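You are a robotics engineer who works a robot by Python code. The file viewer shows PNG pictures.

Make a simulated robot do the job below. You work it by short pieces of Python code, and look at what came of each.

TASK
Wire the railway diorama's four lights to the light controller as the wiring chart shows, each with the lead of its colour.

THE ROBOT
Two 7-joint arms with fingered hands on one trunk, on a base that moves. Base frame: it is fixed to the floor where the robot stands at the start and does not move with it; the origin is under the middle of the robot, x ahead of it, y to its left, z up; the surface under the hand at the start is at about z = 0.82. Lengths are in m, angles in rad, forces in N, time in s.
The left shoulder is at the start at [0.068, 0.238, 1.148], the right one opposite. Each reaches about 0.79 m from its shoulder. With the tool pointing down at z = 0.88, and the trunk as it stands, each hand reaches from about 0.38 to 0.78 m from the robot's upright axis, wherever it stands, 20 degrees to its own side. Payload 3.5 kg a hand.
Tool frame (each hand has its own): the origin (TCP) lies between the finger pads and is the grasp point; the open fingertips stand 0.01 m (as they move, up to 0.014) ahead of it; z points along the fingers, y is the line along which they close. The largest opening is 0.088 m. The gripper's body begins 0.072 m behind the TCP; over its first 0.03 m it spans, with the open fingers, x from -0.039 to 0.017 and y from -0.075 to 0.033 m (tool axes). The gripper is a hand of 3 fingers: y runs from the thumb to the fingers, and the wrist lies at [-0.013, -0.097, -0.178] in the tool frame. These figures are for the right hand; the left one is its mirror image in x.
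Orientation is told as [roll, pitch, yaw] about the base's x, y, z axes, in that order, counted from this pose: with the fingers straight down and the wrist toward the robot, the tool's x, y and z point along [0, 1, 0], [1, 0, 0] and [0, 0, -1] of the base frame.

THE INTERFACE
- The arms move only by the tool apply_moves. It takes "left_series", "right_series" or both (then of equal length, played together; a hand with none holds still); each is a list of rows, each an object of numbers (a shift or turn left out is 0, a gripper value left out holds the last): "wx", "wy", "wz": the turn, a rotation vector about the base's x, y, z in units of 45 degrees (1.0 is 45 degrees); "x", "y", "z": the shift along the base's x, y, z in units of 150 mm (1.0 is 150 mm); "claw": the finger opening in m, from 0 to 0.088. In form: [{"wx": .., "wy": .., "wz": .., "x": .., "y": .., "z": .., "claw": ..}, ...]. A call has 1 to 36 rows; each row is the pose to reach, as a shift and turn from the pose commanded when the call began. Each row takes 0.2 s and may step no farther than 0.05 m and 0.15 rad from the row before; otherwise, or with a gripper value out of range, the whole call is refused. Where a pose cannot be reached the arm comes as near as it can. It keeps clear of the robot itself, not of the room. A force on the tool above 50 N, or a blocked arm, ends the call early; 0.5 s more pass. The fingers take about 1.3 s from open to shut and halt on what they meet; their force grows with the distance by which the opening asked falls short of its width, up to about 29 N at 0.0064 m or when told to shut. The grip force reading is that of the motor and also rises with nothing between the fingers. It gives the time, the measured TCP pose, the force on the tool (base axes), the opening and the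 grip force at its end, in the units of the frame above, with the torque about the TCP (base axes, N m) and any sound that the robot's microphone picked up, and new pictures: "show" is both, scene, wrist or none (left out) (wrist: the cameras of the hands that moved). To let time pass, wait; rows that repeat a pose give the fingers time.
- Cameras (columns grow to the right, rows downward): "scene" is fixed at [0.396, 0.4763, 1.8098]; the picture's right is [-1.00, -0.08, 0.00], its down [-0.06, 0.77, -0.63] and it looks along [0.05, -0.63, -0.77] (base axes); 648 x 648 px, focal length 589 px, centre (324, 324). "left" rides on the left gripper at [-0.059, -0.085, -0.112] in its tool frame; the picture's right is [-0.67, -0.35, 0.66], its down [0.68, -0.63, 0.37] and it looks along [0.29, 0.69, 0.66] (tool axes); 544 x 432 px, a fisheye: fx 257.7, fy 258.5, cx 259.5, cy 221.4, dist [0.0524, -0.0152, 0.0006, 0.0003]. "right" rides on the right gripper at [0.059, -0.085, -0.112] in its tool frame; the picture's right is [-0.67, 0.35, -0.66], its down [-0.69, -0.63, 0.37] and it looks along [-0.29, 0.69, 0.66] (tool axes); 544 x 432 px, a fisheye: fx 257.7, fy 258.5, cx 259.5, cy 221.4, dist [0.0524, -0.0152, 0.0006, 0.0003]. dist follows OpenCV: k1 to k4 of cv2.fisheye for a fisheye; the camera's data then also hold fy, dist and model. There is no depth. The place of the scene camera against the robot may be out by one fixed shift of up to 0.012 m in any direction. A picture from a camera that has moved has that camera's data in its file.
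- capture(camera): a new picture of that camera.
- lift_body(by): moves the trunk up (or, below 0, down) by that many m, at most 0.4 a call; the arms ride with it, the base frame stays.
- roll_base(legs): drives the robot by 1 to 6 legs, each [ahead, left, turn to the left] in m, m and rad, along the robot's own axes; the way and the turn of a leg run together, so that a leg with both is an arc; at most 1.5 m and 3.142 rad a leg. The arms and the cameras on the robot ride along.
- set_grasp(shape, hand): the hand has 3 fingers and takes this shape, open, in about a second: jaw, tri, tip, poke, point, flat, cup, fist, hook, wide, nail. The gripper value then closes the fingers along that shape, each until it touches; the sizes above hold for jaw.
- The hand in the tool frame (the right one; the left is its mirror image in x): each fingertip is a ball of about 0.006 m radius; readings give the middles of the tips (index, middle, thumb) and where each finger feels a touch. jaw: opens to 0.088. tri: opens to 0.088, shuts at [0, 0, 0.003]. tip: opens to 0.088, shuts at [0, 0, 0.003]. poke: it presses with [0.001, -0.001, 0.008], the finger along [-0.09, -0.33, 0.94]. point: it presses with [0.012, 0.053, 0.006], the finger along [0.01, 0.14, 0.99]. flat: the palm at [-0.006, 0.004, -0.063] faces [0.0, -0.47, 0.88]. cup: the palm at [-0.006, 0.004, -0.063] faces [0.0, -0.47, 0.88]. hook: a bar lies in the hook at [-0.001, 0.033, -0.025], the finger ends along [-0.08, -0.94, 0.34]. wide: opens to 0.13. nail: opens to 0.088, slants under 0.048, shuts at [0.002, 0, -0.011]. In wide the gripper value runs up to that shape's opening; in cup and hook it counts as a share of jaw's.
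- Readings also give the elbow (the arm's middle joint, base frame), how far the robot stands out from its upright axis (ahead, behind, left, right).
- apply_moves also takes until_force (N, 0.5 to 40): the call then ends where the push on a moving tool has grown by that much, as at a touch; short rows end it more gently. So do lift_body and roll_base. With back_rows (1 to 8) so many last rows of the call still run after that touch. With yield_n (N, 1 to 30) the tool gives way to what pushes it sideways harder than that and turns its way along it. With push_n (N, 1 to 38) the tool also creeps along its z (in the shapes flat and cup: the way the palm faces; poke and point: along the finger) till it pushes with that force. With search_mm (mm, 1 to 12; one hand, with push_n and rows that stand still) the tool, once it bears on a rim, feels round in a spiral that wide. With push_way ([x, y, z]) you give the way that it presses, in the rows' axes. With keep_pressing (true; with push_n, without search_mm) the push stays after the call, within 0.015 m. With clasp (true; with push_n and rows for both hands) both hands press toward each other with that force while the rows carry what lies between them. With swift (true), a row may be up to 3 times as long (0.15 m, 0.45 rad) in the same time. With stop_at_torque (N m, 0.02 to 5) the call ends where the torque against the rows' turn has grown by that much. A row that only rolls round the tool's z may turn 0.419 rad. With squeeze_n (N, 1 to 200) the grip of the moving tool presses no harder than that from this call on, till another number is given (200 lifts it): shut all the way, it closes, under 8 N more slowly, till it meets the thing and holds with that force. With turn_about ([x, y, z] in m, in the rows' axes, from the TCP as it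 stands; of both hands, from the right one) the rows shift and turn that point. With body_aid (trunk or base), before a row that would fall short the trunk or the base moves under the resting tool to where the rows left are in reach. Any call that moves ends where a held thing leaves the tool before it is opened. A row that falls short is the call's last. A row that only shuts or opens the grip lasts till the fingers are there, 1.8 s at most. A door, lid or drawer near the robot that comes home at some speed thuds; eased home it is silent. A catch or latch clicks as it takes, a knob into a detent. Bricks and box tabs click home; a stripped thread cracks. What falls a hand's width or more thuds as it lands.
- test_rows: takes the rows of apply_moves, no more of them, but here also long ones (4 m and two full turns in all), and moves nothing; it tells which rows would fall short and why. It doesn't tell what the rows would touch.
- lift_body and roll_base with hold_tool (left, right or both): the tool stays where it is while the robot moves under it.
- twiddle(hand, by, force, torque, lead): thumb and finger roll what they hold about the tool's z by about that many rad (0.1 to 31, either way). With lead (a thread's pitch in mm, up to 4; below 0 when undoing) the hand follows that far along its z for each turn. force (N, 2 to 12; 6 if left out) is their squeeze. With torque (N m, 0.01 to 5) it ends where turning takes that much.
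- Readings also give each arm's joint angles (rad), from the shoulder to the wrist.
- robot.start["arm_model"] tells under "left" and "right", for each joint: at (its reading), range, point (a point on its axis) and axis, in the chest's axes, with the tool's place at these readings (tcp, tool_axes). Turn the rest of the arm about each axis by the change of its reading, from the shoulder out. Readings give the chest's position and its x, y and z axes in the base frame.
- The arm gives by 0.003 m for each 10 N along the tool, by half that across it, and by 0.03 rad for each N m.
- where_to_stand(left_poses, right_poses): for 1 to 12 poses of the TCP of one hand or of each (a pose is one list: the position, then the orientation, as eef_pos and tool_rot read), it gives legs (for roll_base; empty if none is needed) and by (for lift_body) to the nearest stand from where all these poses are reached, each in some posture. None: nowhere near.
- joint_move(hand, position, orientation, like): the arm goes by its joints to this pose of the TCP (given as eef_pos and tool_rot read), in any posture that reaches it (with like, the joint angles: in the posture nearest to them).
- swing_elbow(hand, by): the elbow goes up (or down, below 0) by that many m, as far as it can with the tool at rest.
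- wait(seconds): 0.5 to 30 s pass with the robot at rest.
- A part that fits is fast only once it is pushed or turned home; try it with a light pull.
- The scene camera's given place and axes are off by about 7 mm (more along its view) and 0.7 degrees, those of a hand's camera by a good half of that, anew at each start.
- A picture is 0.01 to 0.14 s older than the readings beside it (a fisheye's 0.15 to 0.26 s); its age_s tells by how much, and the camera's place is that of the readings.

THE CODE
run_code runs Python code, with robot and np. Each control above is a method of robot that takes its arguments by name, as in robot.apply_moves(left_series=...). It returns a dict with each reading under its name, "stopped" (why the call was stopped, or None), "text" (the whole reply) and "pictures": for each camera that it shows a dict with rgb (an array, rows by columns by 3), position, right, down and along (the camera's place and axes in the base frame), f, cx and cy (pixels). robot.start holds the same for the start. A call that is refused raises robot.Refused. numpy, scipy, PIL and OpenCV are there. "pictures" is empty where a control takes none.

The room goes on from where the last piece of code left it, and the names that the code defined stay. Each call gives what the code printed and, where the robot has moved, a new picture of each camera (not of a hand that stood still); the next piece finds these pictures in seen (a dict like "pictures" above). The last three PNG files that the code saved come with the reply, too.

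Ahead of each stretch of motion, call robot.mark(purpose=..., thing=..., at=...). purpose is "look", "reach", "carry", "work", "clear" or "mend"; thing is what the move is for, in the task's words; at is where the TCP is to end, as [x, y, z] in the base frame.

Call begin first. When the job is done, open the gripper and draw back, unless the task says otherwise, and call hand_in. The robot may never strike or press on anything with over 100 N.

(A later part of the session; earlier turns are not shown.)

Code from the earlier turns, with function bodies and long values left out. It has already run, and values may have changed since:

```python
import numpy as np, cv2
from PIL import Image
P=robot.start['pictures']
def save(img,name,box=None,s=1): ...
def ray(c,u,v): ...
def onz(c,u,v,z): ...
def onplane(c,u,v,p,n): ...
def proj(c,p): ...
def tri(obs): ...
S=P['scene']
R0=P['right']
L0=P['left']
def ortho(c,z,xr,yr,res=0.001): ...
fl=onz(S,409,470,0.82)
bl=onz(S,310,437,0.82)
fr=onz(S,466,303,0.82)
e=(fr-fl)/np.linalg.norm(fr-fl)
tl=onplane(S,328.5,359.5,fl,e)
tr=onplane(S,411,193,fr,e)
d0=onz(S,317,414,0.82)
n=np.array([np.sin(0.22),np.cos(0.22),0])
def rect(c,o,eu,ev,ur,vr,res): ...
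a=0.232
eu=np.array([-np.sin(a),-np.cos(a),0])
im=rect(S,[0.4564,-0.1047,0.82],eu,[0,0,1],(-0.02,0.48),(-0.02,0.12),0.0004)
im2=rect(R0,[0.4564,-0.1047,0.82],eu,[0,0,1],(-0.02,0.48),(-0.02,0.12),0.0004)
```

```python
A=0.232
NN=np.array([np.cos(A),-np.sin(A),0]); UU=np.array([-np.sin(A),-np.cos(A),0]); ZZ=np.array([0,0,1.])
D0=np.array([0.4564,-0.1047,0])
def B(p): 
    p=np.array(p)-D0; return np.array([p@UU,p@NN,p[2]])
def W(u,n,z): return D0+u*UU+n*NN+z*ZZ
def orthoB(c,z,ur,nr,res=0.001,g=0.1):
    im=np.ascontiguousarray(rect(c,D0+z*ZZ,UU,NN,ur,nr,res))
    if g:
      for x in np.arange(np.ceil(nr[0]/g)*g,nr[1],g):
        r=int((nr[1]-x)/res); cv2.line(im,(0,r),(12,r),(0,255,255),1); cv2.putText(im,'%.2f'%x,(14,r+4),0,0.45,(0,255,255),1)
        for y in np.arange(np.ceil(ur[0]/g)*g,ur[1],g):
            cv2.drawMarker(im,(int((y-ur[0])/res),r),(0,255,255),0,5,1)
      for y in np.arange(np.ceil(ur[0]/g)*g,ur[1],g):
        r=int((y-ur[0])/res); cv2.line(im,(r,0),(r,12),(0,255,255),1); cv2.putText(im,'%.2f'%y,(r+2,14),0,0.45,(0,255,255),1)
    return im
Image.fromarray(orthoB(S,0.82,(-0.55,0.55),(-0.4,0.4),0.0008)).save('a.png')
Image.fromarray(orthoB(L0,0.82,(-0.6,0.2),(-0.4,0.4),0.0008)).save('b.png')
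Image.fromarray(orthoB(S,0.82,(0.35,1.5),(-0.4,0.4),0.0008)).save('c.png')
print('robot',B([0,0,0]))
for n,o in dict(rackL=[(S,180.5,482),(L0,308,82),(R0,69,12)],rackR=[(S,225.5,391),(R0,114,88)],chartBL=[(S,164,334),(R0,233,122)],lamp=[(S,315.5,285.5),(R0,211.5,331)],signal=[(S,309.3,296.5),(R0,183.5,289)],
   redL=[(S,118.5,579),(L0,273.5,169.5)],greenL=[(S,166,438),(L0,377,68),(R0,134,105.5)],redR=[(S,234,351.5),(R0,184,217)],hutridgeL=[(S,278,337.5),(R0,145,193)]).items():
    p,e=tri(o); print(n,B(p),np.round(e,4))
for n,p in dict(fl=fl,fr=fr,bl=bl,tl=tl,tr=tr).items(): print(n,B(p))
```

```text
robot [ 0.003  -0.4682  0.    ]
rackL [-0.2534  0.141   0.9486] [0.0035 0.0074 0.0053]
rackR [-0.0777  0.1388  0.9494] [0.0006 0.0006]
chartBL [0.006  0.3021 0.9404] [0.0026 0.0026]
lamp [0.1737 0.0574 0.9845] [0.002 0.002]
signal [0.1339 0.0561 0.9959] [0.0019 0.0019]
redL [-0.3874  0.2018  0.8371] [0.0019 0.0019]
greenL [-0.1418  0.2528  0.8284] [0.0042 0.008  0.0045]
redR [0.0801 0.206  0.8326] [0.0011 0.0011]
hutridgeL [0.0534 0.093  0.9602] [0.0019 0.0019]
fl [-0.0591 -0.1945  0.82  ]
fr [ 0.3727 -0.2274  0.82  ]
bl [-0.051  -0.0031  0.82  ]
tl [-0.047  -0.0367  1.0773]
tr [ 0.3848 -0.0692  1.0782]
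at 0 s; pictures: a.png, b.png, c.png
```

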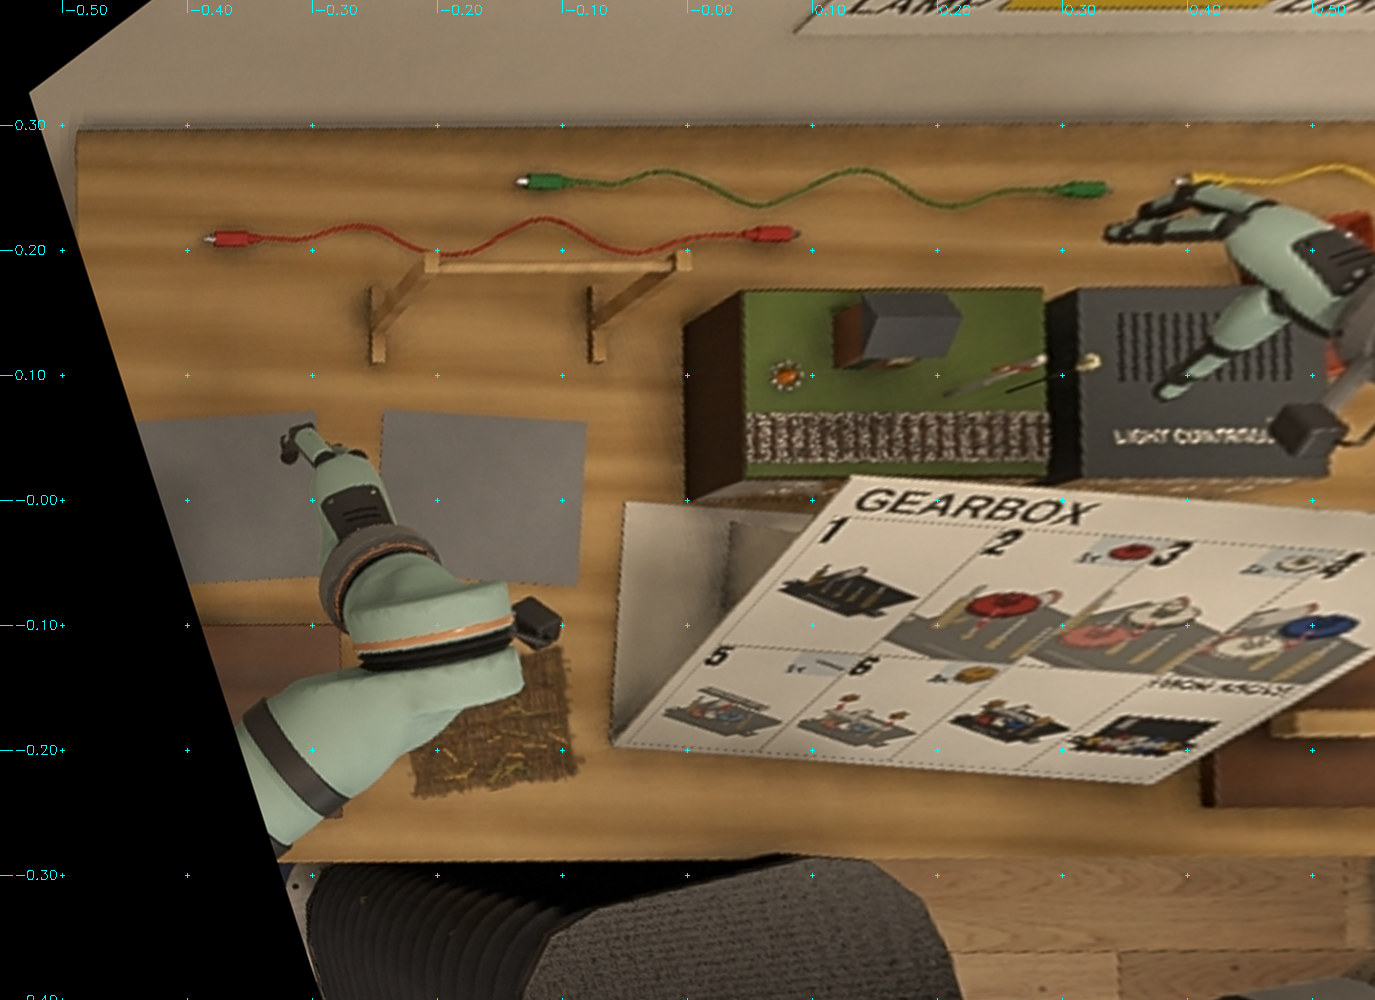

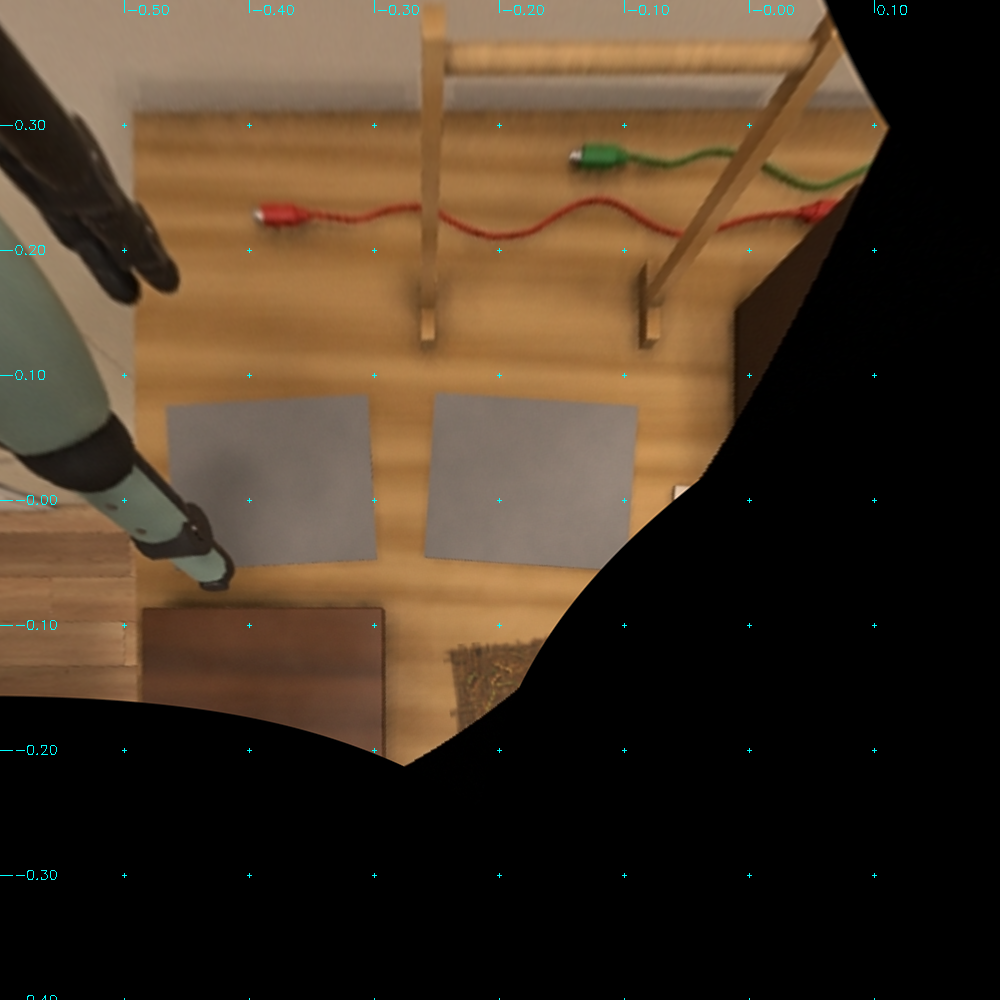

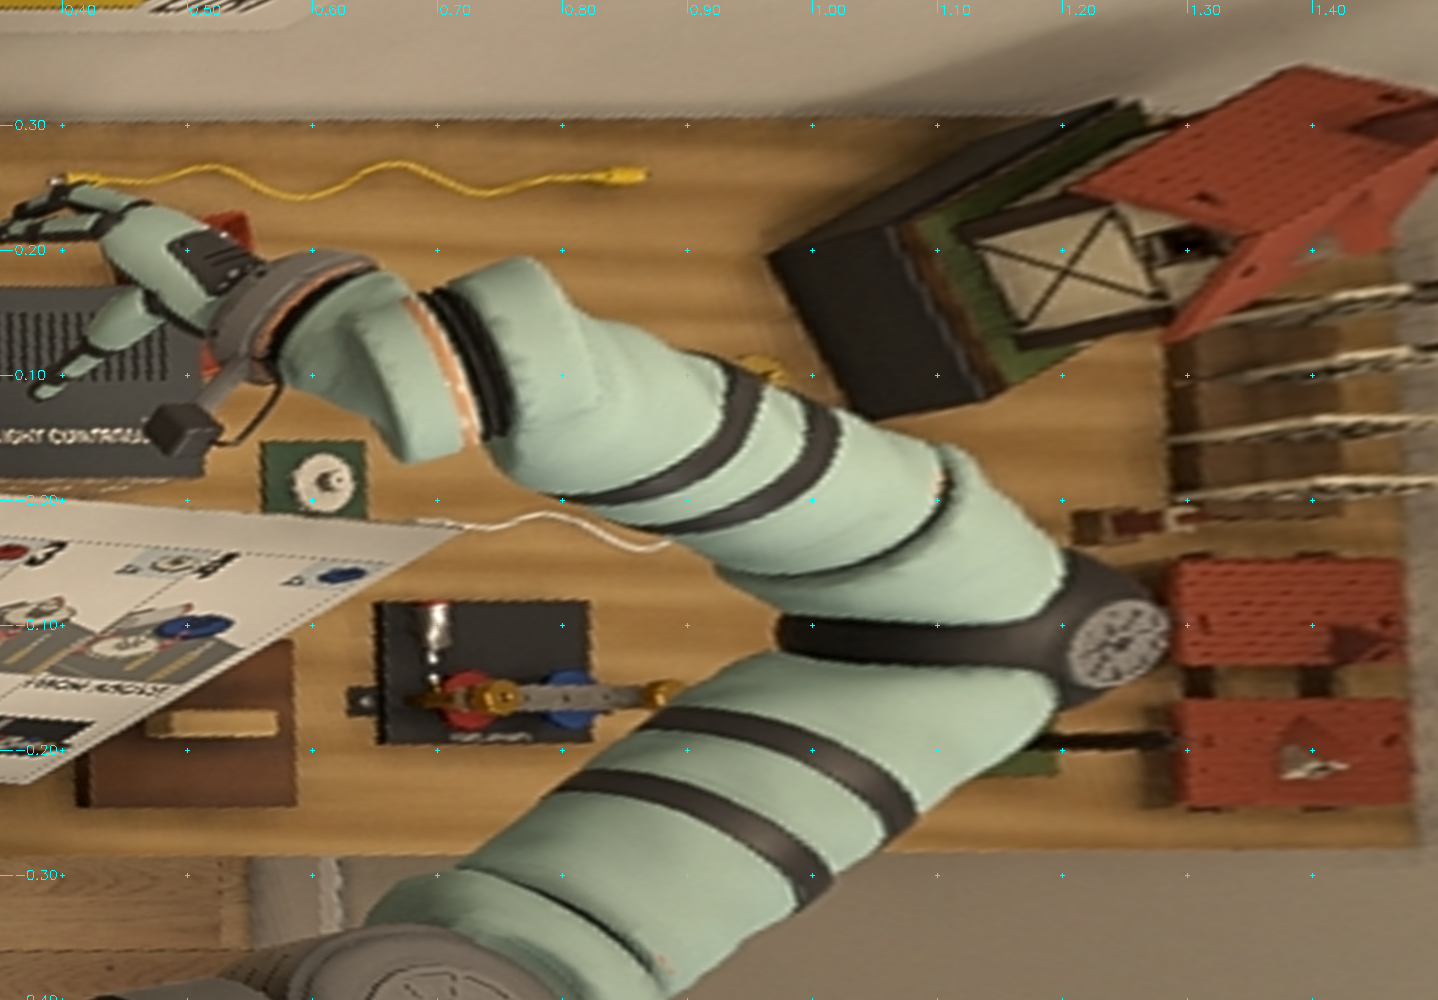

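```python
import time
from scipy.spatial.transform import Rotation as Rot, Slerp
AM=robot.start['arm_model']
R0T=np.array([[0,1,0],[1,0,0],[0,0,-1.]]).T
def rpy2R(r): return Rot.from_euler('xyz',r).as_matrix()@R0T
def R2rpy(R): return Rot.from_matrix(R@R0T.T).as_euler('xyz')
def fk(h,q,st):
    m=AM[h]; R=np.eye(3); t=np.zeros(3); pts=[];axs=[]
    for i in range(7):
        p=np.array(m['point'][i]); a=np.array(m['axis'][i]); a=a/np.linalg.norm(a)
        pts.append(R@p+t); axs.append(R@a)
        Ri=Rot.from_rotvec(a*(q[i]-m['at'][i])).as_matrix()
        t=R@(p-Ri@p)+t; R=R@Ri
    tcp=R@np.array(m['tcp'])+t; Rt=R@np.array(m['tool_axes']).T
    C=np.array(st['chest axes']).T; c=np.array(st['chest position'])
    return np.array(pts)@C.T+c, np.array(axs)@C.T, C@tcp+c, C@Rt
st=robot.start
for h in('left','right'):
    pts,axs,tcp,Rt=fk(h,st[h+'_joint angles'],st)
    print(h,tcp,R2rpy(Rt)); print(pts); print('in tool',(pts-tcp)@Rt); print(axs@Rt)
def pose(st,h): return np.array(st[h+'_eef_pos']),rpy2R(st[h+'_tool_rot'])
def overlay(c,pts,box,s,name,lines=[]):
    im=np.array(Image.fromarray(c['rgb']).crop(box).resize((int((box[2]-box[0])*s),int((box[3]-box[1])*s)),Image.LANCZOS))
    f=lambda p:tuple(int(round(x)) for x in (proj(c,p)+0.5-np.array(box[:2]))*s)
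    for p in pts: cv2.drawMarker(im,f(p),(255,0,255),0,9,1)
    for l in lines:
        for a,b in zip(l[:-1],l[1:]): cv2.line(im,f(a),f(b),(0,255,255),1)
    Image.fromarray(im).save(name)
for h,box,nm in(('right',(260,130,440,290),'a.png'),('left',(210,460,410,620),'b.png')):
    p,R=pose(st,h); pts,axs,tcp,Rt=fk(h,st[h+'_joint angles'],st)
    overlay(S,[p+R@np.array(t) for t in st[h+'_fingertips']]+[P[h]['position']]+list(pts[4:]),box,6,nm)
```

```text
left [0.4888 0.2379 0.9878] [ 0.     -0.0031  0.0016]
[[0.0513 0.173  1.1434]
 [0.0674 0.2383 1.1481]
 [0.1113 0.3133 1.1237]
 [0.239  0.4759 1.0732]
 [0.3054 0.4123 1.1007]
 [0.3914 0.2503 1.1653]
 [0.4247 0.2504 1.1215]]
in tool [[-0.0642 -0.4372 -0.157 ]
 [ 0.0011 -0.421  -0.1616]
 [ 0.0761 -0.377  -0.1371]
 [ 0.2384 -0.2492 -0.0862]
 [ 0.1747 -0.1828 -0.1135]
 [ 0.0126 -0.0969 -0.1779]
 [ 0.0126 -0.0638 -0.1339]]
[[-0.9553 -0.0437  0.2925]
 [-0.2276  0.7402 -0.6329]
 [-0.8303 -0.4871 -0.2709]
 [-0.3408  0.0592  0.9384]
 [ 0.8336 -0.4424  0.3308]
 [ 0.0254 -0.9924  0.1215]
 [ 0.     -0.6019 -0.7987]]
right [ 0.4924 -0.261   1.0476] [ 0.0006 -0.0024  0.0013]
[[ 0.0514 -0.173   1.1435]
 [ 0.0726 -0.2358  1.1555]
 [ 0.108  -0.3179  1.1683]
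 [ 0.2163 -0.4978  1.2029]
 [ 0.2895 -0.4368  1.2141]
 [ 0.395  -0.2739  1.2252]
 [ 0.4282 -0.2738  1.1814]]
in tool [[ 0.0886 -0.4407 -0.0968]
 [ 0.0258 -0.4195 -0.1088]
 [-0.0563 -0.3842 -0.1216]
 [-0.2364 -0.276  -0.156 ]
 [-0.1755 -0.2027 -0.167 ]
 [-0.0127 -0.097  -0.1778]
 [-0.0127 -0.0638 -0.1339]]
[[-0.9552  0.0408 -0.2931]
 [-0.2885 -0.3487  0.8918]
 [-0.9098  0.3902 -0.1418]
 [ 0.0659 -0.2014 -0.9774]
 [ 0.8372  0.5442 -0.0557]
 [ 0.7075 -0.0978  0.6999]
 [-0.      0.6018  0.7987]]
at 0 s; pictures: a.png, b.png
```

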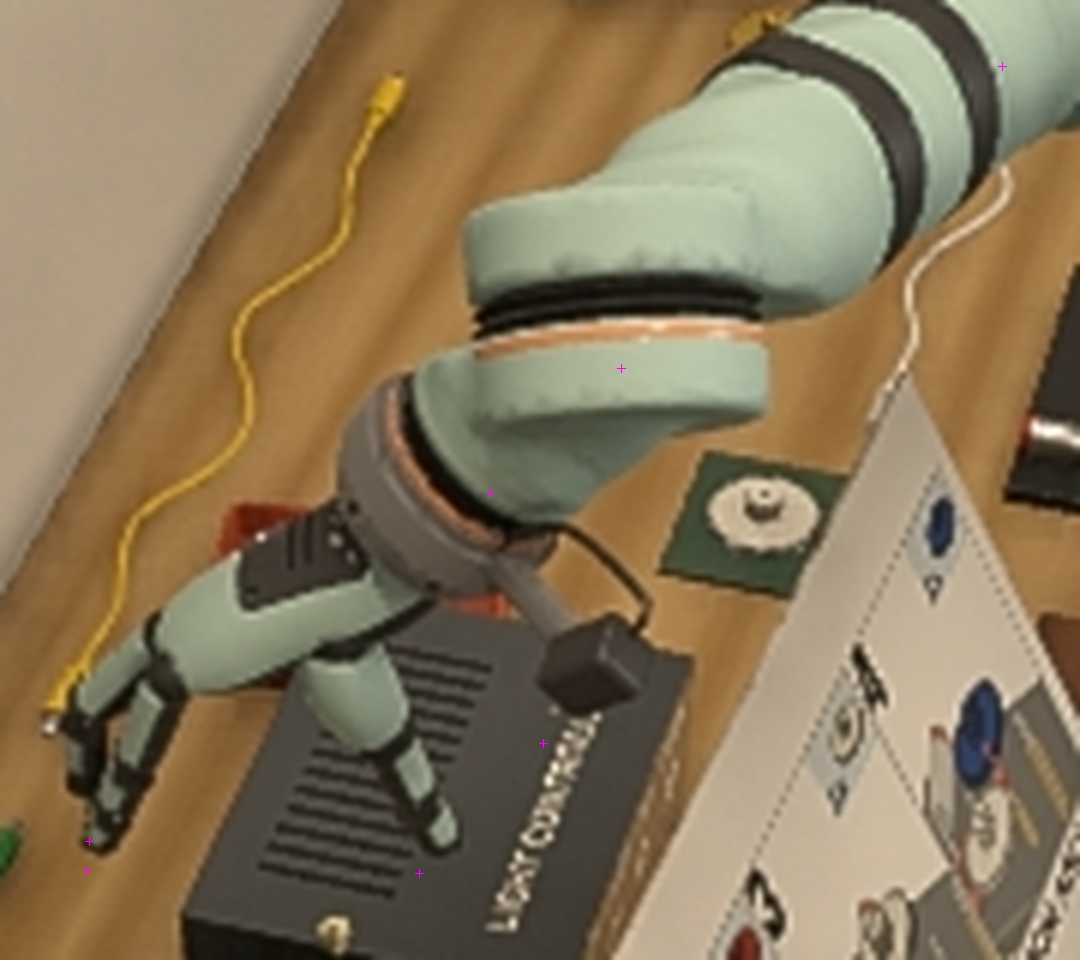

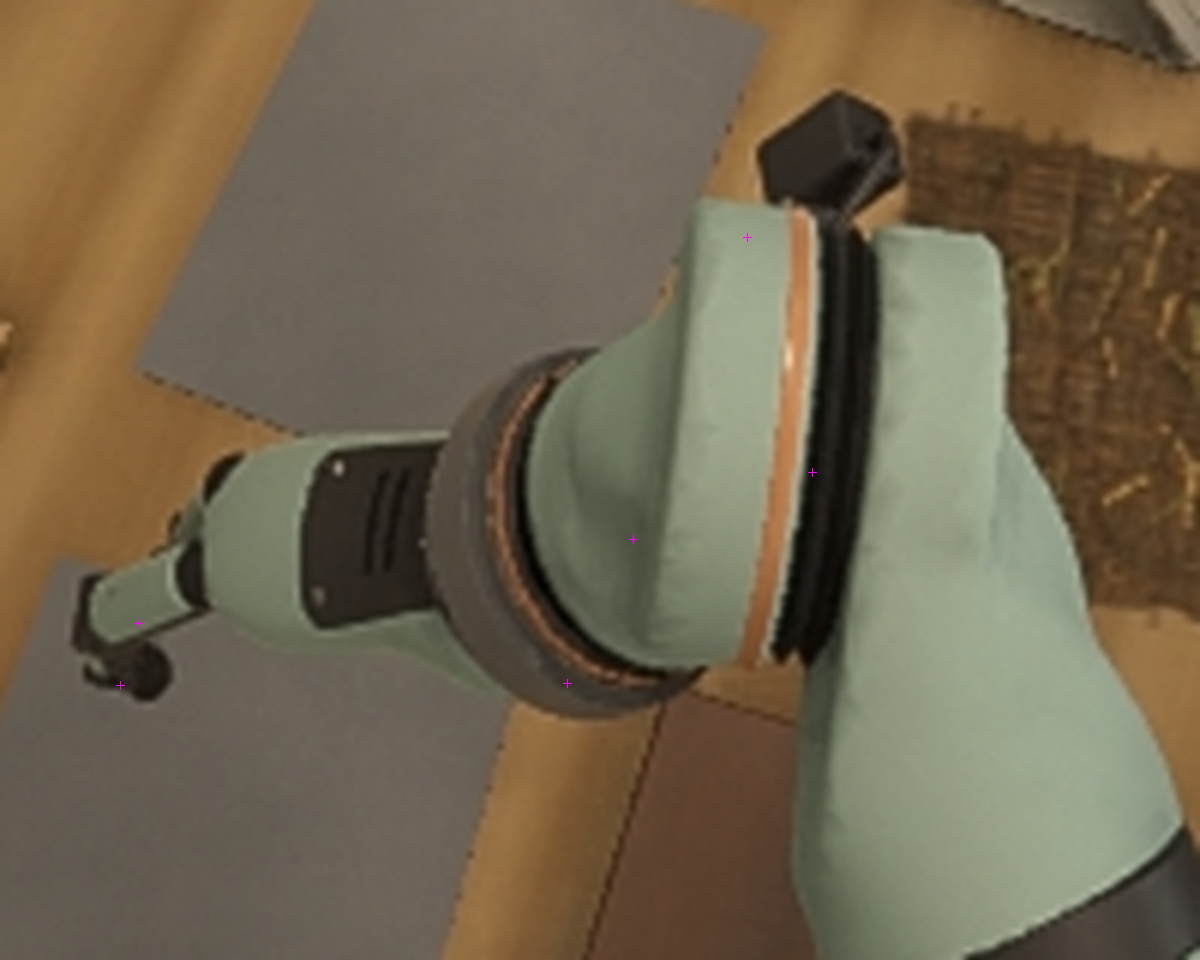

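```python
def rv(ax,a): 
    ax=np.array(ax,float); return Rot.from_rotvec(ax/np.linalg.norm(ax)*a).as_matrix()
def gripR(h,d,lean=0,roll=0):
    d=np.array(d,float); d/=np.linalg.norm(d)
    x=-d if h=='right' else d; z=-ZZ-(-ZZ@x)*x; z/=np.linalg.norm(z); y=np.cross(z,x)
    R=np.stack([x,y,z],1)
    R=R@rv([0,1,0],-lean if h=='right' else lean)
    return rv(x,roll)@R     # roll>0: wrist toward the fingers' side (+y tool)
def cardR(yaw,tilt=np.radians(31.6)):
    return rv(ZZ,yaw)@R0T@rv([1,0,0],tilt)
print(cardR(0)); print(gripR('right',UU,0.2,0.2)); print(gripR('left',-UU,0.2,0.2))
def pl(p,R): return [float(x) for x in list(p)+list(R2rpy(R))]
def show(r): print({k:v for k,v in r.items() if k not in('pictures',)})
for nm,l,r in [('green',(W(-0.115,0.252,0.829),gripR('left',-UU,0.15,0.1)),(W(0.317,0.249,0.829),gripR('right',UU,0.15,0.1))),
               ('red',(W(-0.37,0.21,0.829),gripR('left',-UU,0.2,0.0)),(W(0.068,0.21,0.829),gripR('right',UU,0.2,0.15))),
               ('yellow',(W(0.42,0.255,0.829),gripR('left',-UU,0.2,0.0)),(W(0.85,0.26,0.829),gripR('right',UU,0.2,0.0))),
               ('ins',(W(0.05,-0.03,0.865),gripR('left',NN,0.2,0.0)),(W(0.395,-0.03,0.865),gripR('right',NN,0.2,0.0)))]:
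    print(nm); show(robot.where_to_stand(left_poses=[pl(*l)],right_poses=[pl(*r)]))
```

```text
[[ 0.      0.8517 -0.524 ]
 [ 1.      0.      0.    ]
 [ 0.     -0.524  -0.8517]]
[[ 0.1869  0.9538 -0.2352]
 [ 0.9629 -0.2253 -0.1486]
 [-0.1947 -0.1987 -0.9605]]
[[ 0.2638  0.9538 -0.1438]
 [ 0.9447 -0.2253  0.2381]
 [ 0.1947 -0.1987 -0.9605]]
green
{'stopped': None, 'text': 'legs: [[0.075, -0.075, 0.0], [0.0, 0.0, -0.262]]\nby: -0.1', 'legs': [[0.075, -0.075, 0.0], [0.0, 0.0, -0.262]], 'by': -0.1}
red
{'stopped': None, 'text': 'legs: [[0.075, 0.0, 0.0]]\nby: -0.1', 'legs': [[0.075, 0.0, 0.0]], 'by': -0.1}
yellow
{'stopped': None, 'text': 'legs: [[0.0, -0.45, 0.0], [0.0, 0.0, -0.262]]\nby: -0.1', 'legs': [[0.0, -0.45, 0.0], [0.0, 0.0, -0.262]], 'by': -0.1}
ins
{'stopped': None, 'text': 'legs: []\nby: 0.0', 'legs': [], 'by': 0.0}
at 0 s; pictures: scene
```

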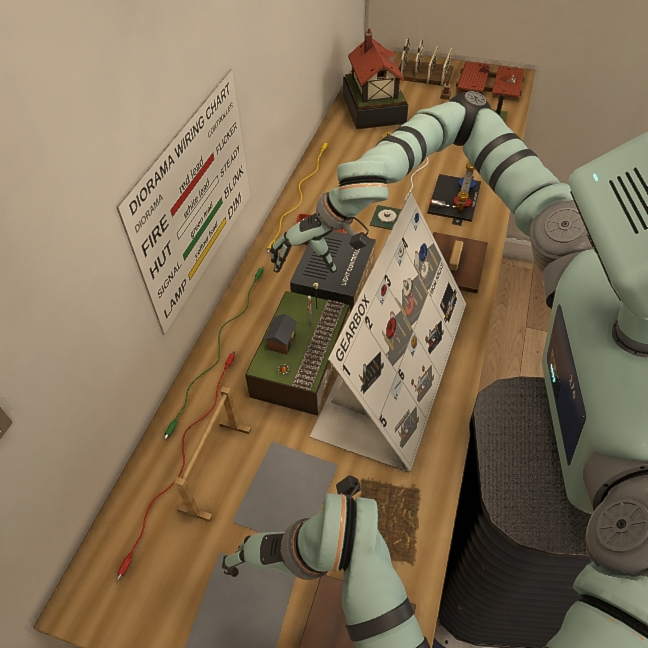

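```python
last=dict(robot.start)
CMD={h:pose(last,h) for h in('left','right')}
def row(p0,R0_,p,R,claw=None):
    w=Rot.from_matrix(R@R0_.T).as_rotvec()/(np.pi/4); d=(np.array(p)-p0)/0.15
    r=dict(x=float(d[0]),y=float(d[1]),z=float(d[2]),wx=float(w[0]),wy=float(w[1]),wz=float(w[2]))
    if claw is not None: r['claw']=float(claw)
    return r
def asif(p,R,base):
    # pose p,R as it would be for a robot at base=(u,n,heading rel. bench), told for the robot as it stands
    bp=W(base[0],base[1],0); bh=-A+base[2]
    x,y,hd=last['robot x, y, heading']
    T=rv(ZZ,hd-bh)
    return T@(np.array(p)-bp)+np.array([x,y,0]),T@R
def test(h,poses,base=None):
    rows=[]
    for p,R in poses:
        if base is not None: p,R=asif(p,R,base)
        rows.append(row(*CMD[h],p,R))
    return robot.test_rows(**{h+'_series':rows})
for n in (0.21,0.23,0.25,0.27,0.30,0.33):
    r=test('right',[(W(0.25,n,0.829),gripR('right',UU,0.15,0.0))],(0,-0.468,0)); print(n,r['text'])
print(r.keys())
```

```text
0.21 every row is in reach
right fingertips at the last pose, as now bent (base frame): [[0.726, -0.248, 0.828], [0.727, -0.262, 0.829], [0.627, -0.252, 0.829]]
0.23 every row is in reach
right fingertips at the last pose, as now bent (base frame): [[0.746, -0.248, 0.828], [0.747, -0.262, 0.829], [0.647, -0.252, 0.829]]
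0.25 every row is in reach
right fingertips at the last pose, as now bent (base frame): [[0.766, -0.248, 0.828], [0.767, -0.262, 0.829], [0.667, -0.252, 0.829]]
0.27 every row is in reach
right fingertips at the last pose, as now bent (base frame): [[0.786, -0.248, 0.828], [0.787, -0.262, 0.829], [0.687, -0.252, 0.829]]
0.3 right hand would fall short: row 1 (row 1: joint 7 at its end (1 is at the shoulder); short by 0.031 m and 0.017 rad; the last pose is in reach with the trunk moved by -0.15 m; with body_aid the robot looks for a place from which the rows are in reach)
right fingertips at the last pose, as now bent (base frame): [[0.816, -0.248, 0.828], [0.817, -0.262, 0.829], [0.717, -0.252, 0.829]]
0.33 right hand would fall short: row 1 (row 1: joint 7 at its end (1 is at the shoulder); short by 0.064 m and 0.017 rad; the last pose is in reach with the trunk moved by -0.2 m; with body_aid the robot looks for a place from which the rows are in reach)
right fingertips at the last pose, as now bent (base frame): [[0.846, -0.248, 0.828], [0.847, -0.262, 0.829], [0.747, -0.252, 0.829]]
dict_keys(['stopped', 'text', 'right hand would fall short', 'right fingertips at the last pose, as now bent (base frame)', 'pictures'])
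at 0 s; pictures: scene
```

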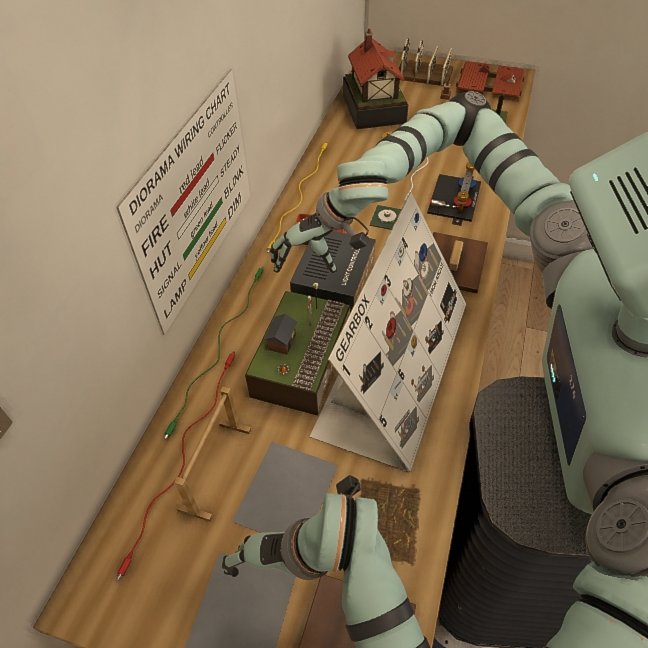

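```python
CY=-A-0.076   # card yaw in base frame
TILT=np.radians(31.6)
top=W(0.169,-0.053,1.078)
Rg=cardR(CY); pg=top+Rg[:,2]*0.025
Rp=cardR(-A+np.pi/2); pp=W(-0.468,-0.16,1.078+0.012)+Rp[:,2]*0.025
for bu in (0.03,0.08,0.12):
  for dz in (0,0.15,0.2):
    ps=[(pg-Rg[:,2]*0.07,Rg),(pg,Rg),(pg+0.04*ZZ-0.03*NN,Rg),(W(-0.25,-0.09,1.10),cardR(-A)),(W(-0.40,-0.12,1.10),cardR(-A+0.8)),(pp+0.03*ZZ,Rp),(pp,Rp),(pp-Rp[:,2]*0.06,Rp)]
    r=test('left',[(p-dz*ZZ,R) for p,R in ps],(bu,-0.468,0)); print(bu,dz,r['text'].split('\n')[0])
```

```text
0.03 0 every row is in reach
0.03 0.15 every row is in reach
0.03 0.2 every row is in reach
0.08 0 every row is in reach
0.08 0.15 every row is in reach
0.08 0.2 every row is in reach
0.12 0 every row is in reach
0.12 0.15 every row is in reach
0.12 0.2 every row is in reach
at 0 s; pictures: scene
```

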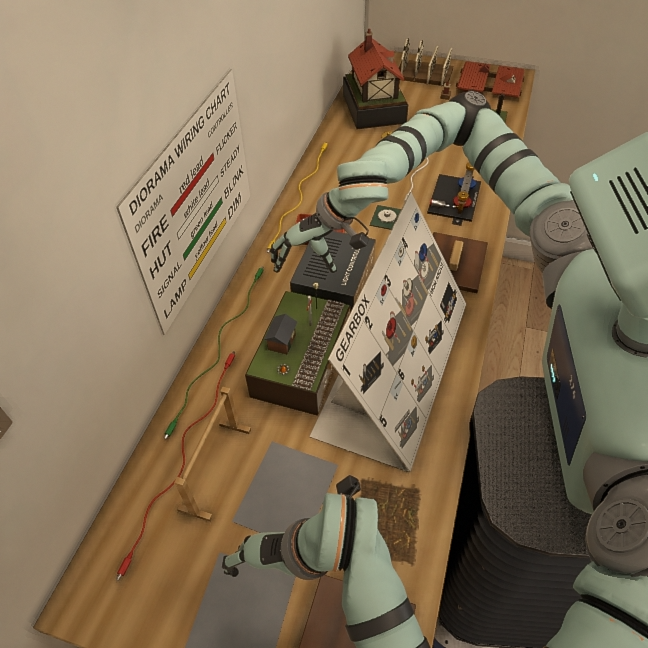

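```python
LOG=[]
def upd(r):
    global last
    last=dict(r)
    for h in('left','right'): CMD[h]=pose(r,h)
    return r
def brief(r,hs=('left','right')):
    print('t',r['clock'],'stopped:',r['stopped'],'| base',B(list(r['robot x, y, heading'][:2])+[0])[:2],round(r['robot x, y, heading'][2]+A,4),'chest',r['chest position'])
    for h in hs:
        print(' ',h,'B',B(r[h+'_eef_pos']),'rot',r[h+'_tool_rot'],'F',r[h+'_ft_force'],'T',r[h+'_torque'],'w',r[h+'_width'],'g',r[h+'_finger_force'],'elb',B(r[h+'_elbow']),'q',r[h+'_joint angles'])
    known=('clock','left_','right_','trunk travel','robot x','stands out','chest ')
    for l in r['text'].split('\n'):
        if l and not l.startswith(known): print('  >>',l)
def drive_to(u,n,hd=0.0,**kw):
    x,y,h=last['robot x, y, heading']; t=W(u,n,0); d=t[:2]-np.array([x,y]); dh=(-A+hd)-h
    hm=h+dh/2
    a=d[0]*np.cos(hm)+d[1]*np.sin(hm); l=-d[0]*np.sin(hm)+d[1]*np.cos(hm)
    return upd(robot.roll_base(legs=[[float(a),float(l),float(dh)]],**kw))
robot.mark(purpose='reach',thing='gearbox card that blocks the sockets',at=[float(x) for x in pg])
r=upd(robot.lift_body(by=0.18)); brief(r); print(r['chest axes'],r['stands out'])
r=drive_to(0.04,-0.472); brief(r)
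```

```text
t 2.8 stopped: None | base [ 0.0028 -0.467 ] 0.23 chest [-0.0254, 0.0003, 1.3314]
  left B [-0.3417 -0.0431  1.163 ] rot [0.003, 0.004, 0.002] F [-0.2, 0.2, -0.3] T [0.01, -0.02, -0.02] w 0.0877 g 0.1 elb [-0.5085 -0.3683  1.3056] q [0.986, 1.162, -0.829, 2.004, 1.442, -1.625, 1.508]
  right B [0.1431 0.0748 1.2224] rot [0.001, 0.0, 0.003] F [0.0, -0.6, 0.2] T [0.0, 0.01, -0.02] w 0.0879 g 0.2 elb [ 0.4277 -0.1628  1.3961] q [1.342, 1.365, -1.141, 1.981, -2.346, 1.424, -2.536]
[[1.0, 0.0, -0.0097], [0.0, 1.0, 0.0001], [0.0097, -0.0001, 1.0]] [0.56, 0.23, 0.542, 0.552]
t 4.6 stopped: None | base [ 0.0427 -0.4714] 0.002 chest [-0.0381, -0.0324, 1.3321]
  left B [-0.1975  0.0163  1.1658] rot [0.002, 0.002, -0.227] F [-0.3, 1.4, -0.2] T [0.0, 0.02, 0.02] w 0.0877 g 0.0 elb [-0.4308 -0.2595  1.3075] q [0.984, 1.164, -0.827, 2.007, 1.442, -1.625, 1.508]
  right B [0.3013 0.0228 1.2247] rot [0.004, 0.0, -0.227] F [-0.7, -0.9, -0.7] T [0.02, -0.04, -0.03] w 0.0879 g 0.1 elb [ 0.5237 -0.2724  1.3969] q [1.344, 1.368, -1.14, 1.981, -2.342, 1.426, -2.538]
at 5 s; pictures: scene, right, left
```

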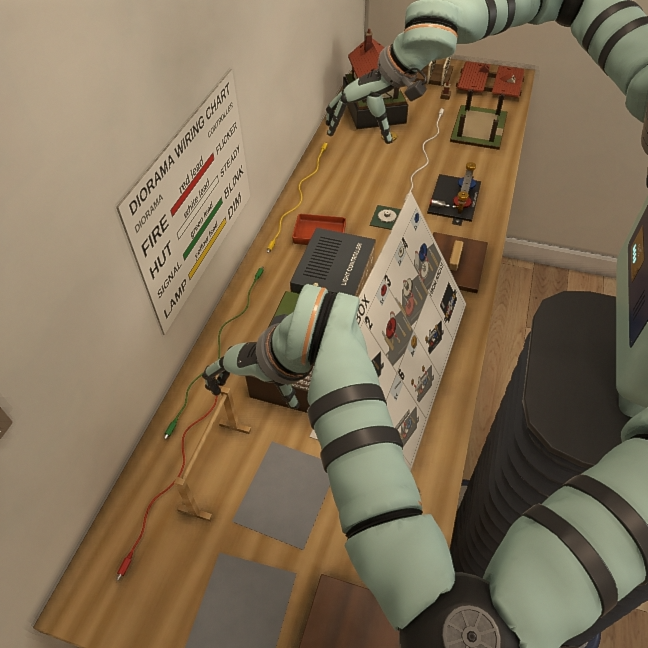

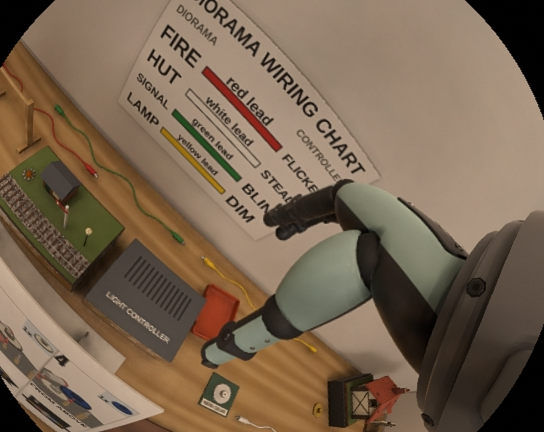

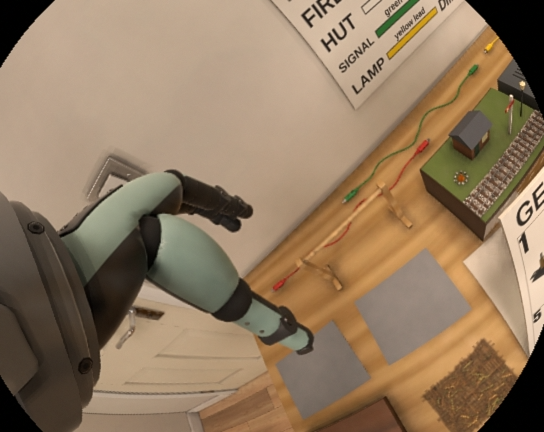

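```python
import copy
VIEWS={}
def keep(tag,st=None):
    st=st or last
    for k,v in seen.items():
        c=dict(v); c['cam']=k
        if k!='scene': c['tcp'],c['R']=pose(st,k); c['tips']=np.array(st[k+'_fingertips'])
        VIEWS[k[0].upper()+tag]=c
for k,v in P.items():
    c=dict(v); c['cam']=k
    if k!='scene': c['tcp'],c['R']=pose(robot.start,k); c['tips']=np.array(robot.start[k+'_fingertips'])
    VIEWS[k[0].upper()+'0']=c
keep('1'); print(VIEWS.keys())
def zoom(c,box,s,name=None,pts=[],grid=10,gam=1.0):
    rgb=c['rgb']
    if gam!=1: rgb=(255*(rgb/255.)**gam).astype(np.uint8)
    im=np.array(Image.fromarray(rgb).crop(box).resize((int((box[2]-box[0])*s),int((box[3]-box[1])*s)),Image.BICUBIC))
    if grid:
        for x in range(int(np.ceil(box[0]/grid)*grid),box[2],grid):
            X=int((x+0.5-box[0])*s); cv2.line(im,(X,0),(X,7),(0,255,255),1)
            if x%(2*grid)==0: cv2.putText(im,str(x),(X-12,20),0,0.4,(0,255,255),1)
        for y in range(int(np.ceil(box[1]/grid)*grid),box[3],grid):
            Y=int((y+0.5-box[1])*s); cv2.line(im,(0,Y),(7,Y),(0,255,255),1)
            if y%(2*grid)==0: cv2.putText(im,str(y),(9,Y+4),0,0.4,(0,255,255),1)
    for p in pts:
        uv=proj(c,p) if len(p)==3 else np.array(p)
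        cv2.drawMarker(im,tuple(int(round(x)) for x in (uv+0.5-np.array(box[:2]))*s),(255,0,255),0,9,1)
    if name: Image.fromarray(im).save(name)
    return im
zoom(VIEWS['R1'],(0,90,330,432),4,'a.png')
zoom(VIEWS['L1'],(260,20,544,432),3.5,'b.png')
zoom(VIEWS['S1'],(240,80,540,320),4.5,'c.png')
print(B(tri([(S,411,193),(VIEWS['R1'],163,411)])[0]),tri([(S,411,193),(VIEWS['R1'],163,411)])[1])
print(B(tri([(S,328.5,359.5),(VIEWS['L1'],501,213)])[0]),tri([(S,328.5,359.5),(VIEWS['L1'],501,213)])[1])
```

```text
dict_keys(['S0', 'R0', 'L0', 'S1', 'R1', 'L1'])
[ 0.3491 -0.0727  1.1057] [0.0011740063150307279, 0.0011740063150306194]
[-0.0681 -0.0398  1.1078] [0.003298173626891485, 0.0032981736268915002]
at 5 s; pictures: a.png, b.png, c.png
```

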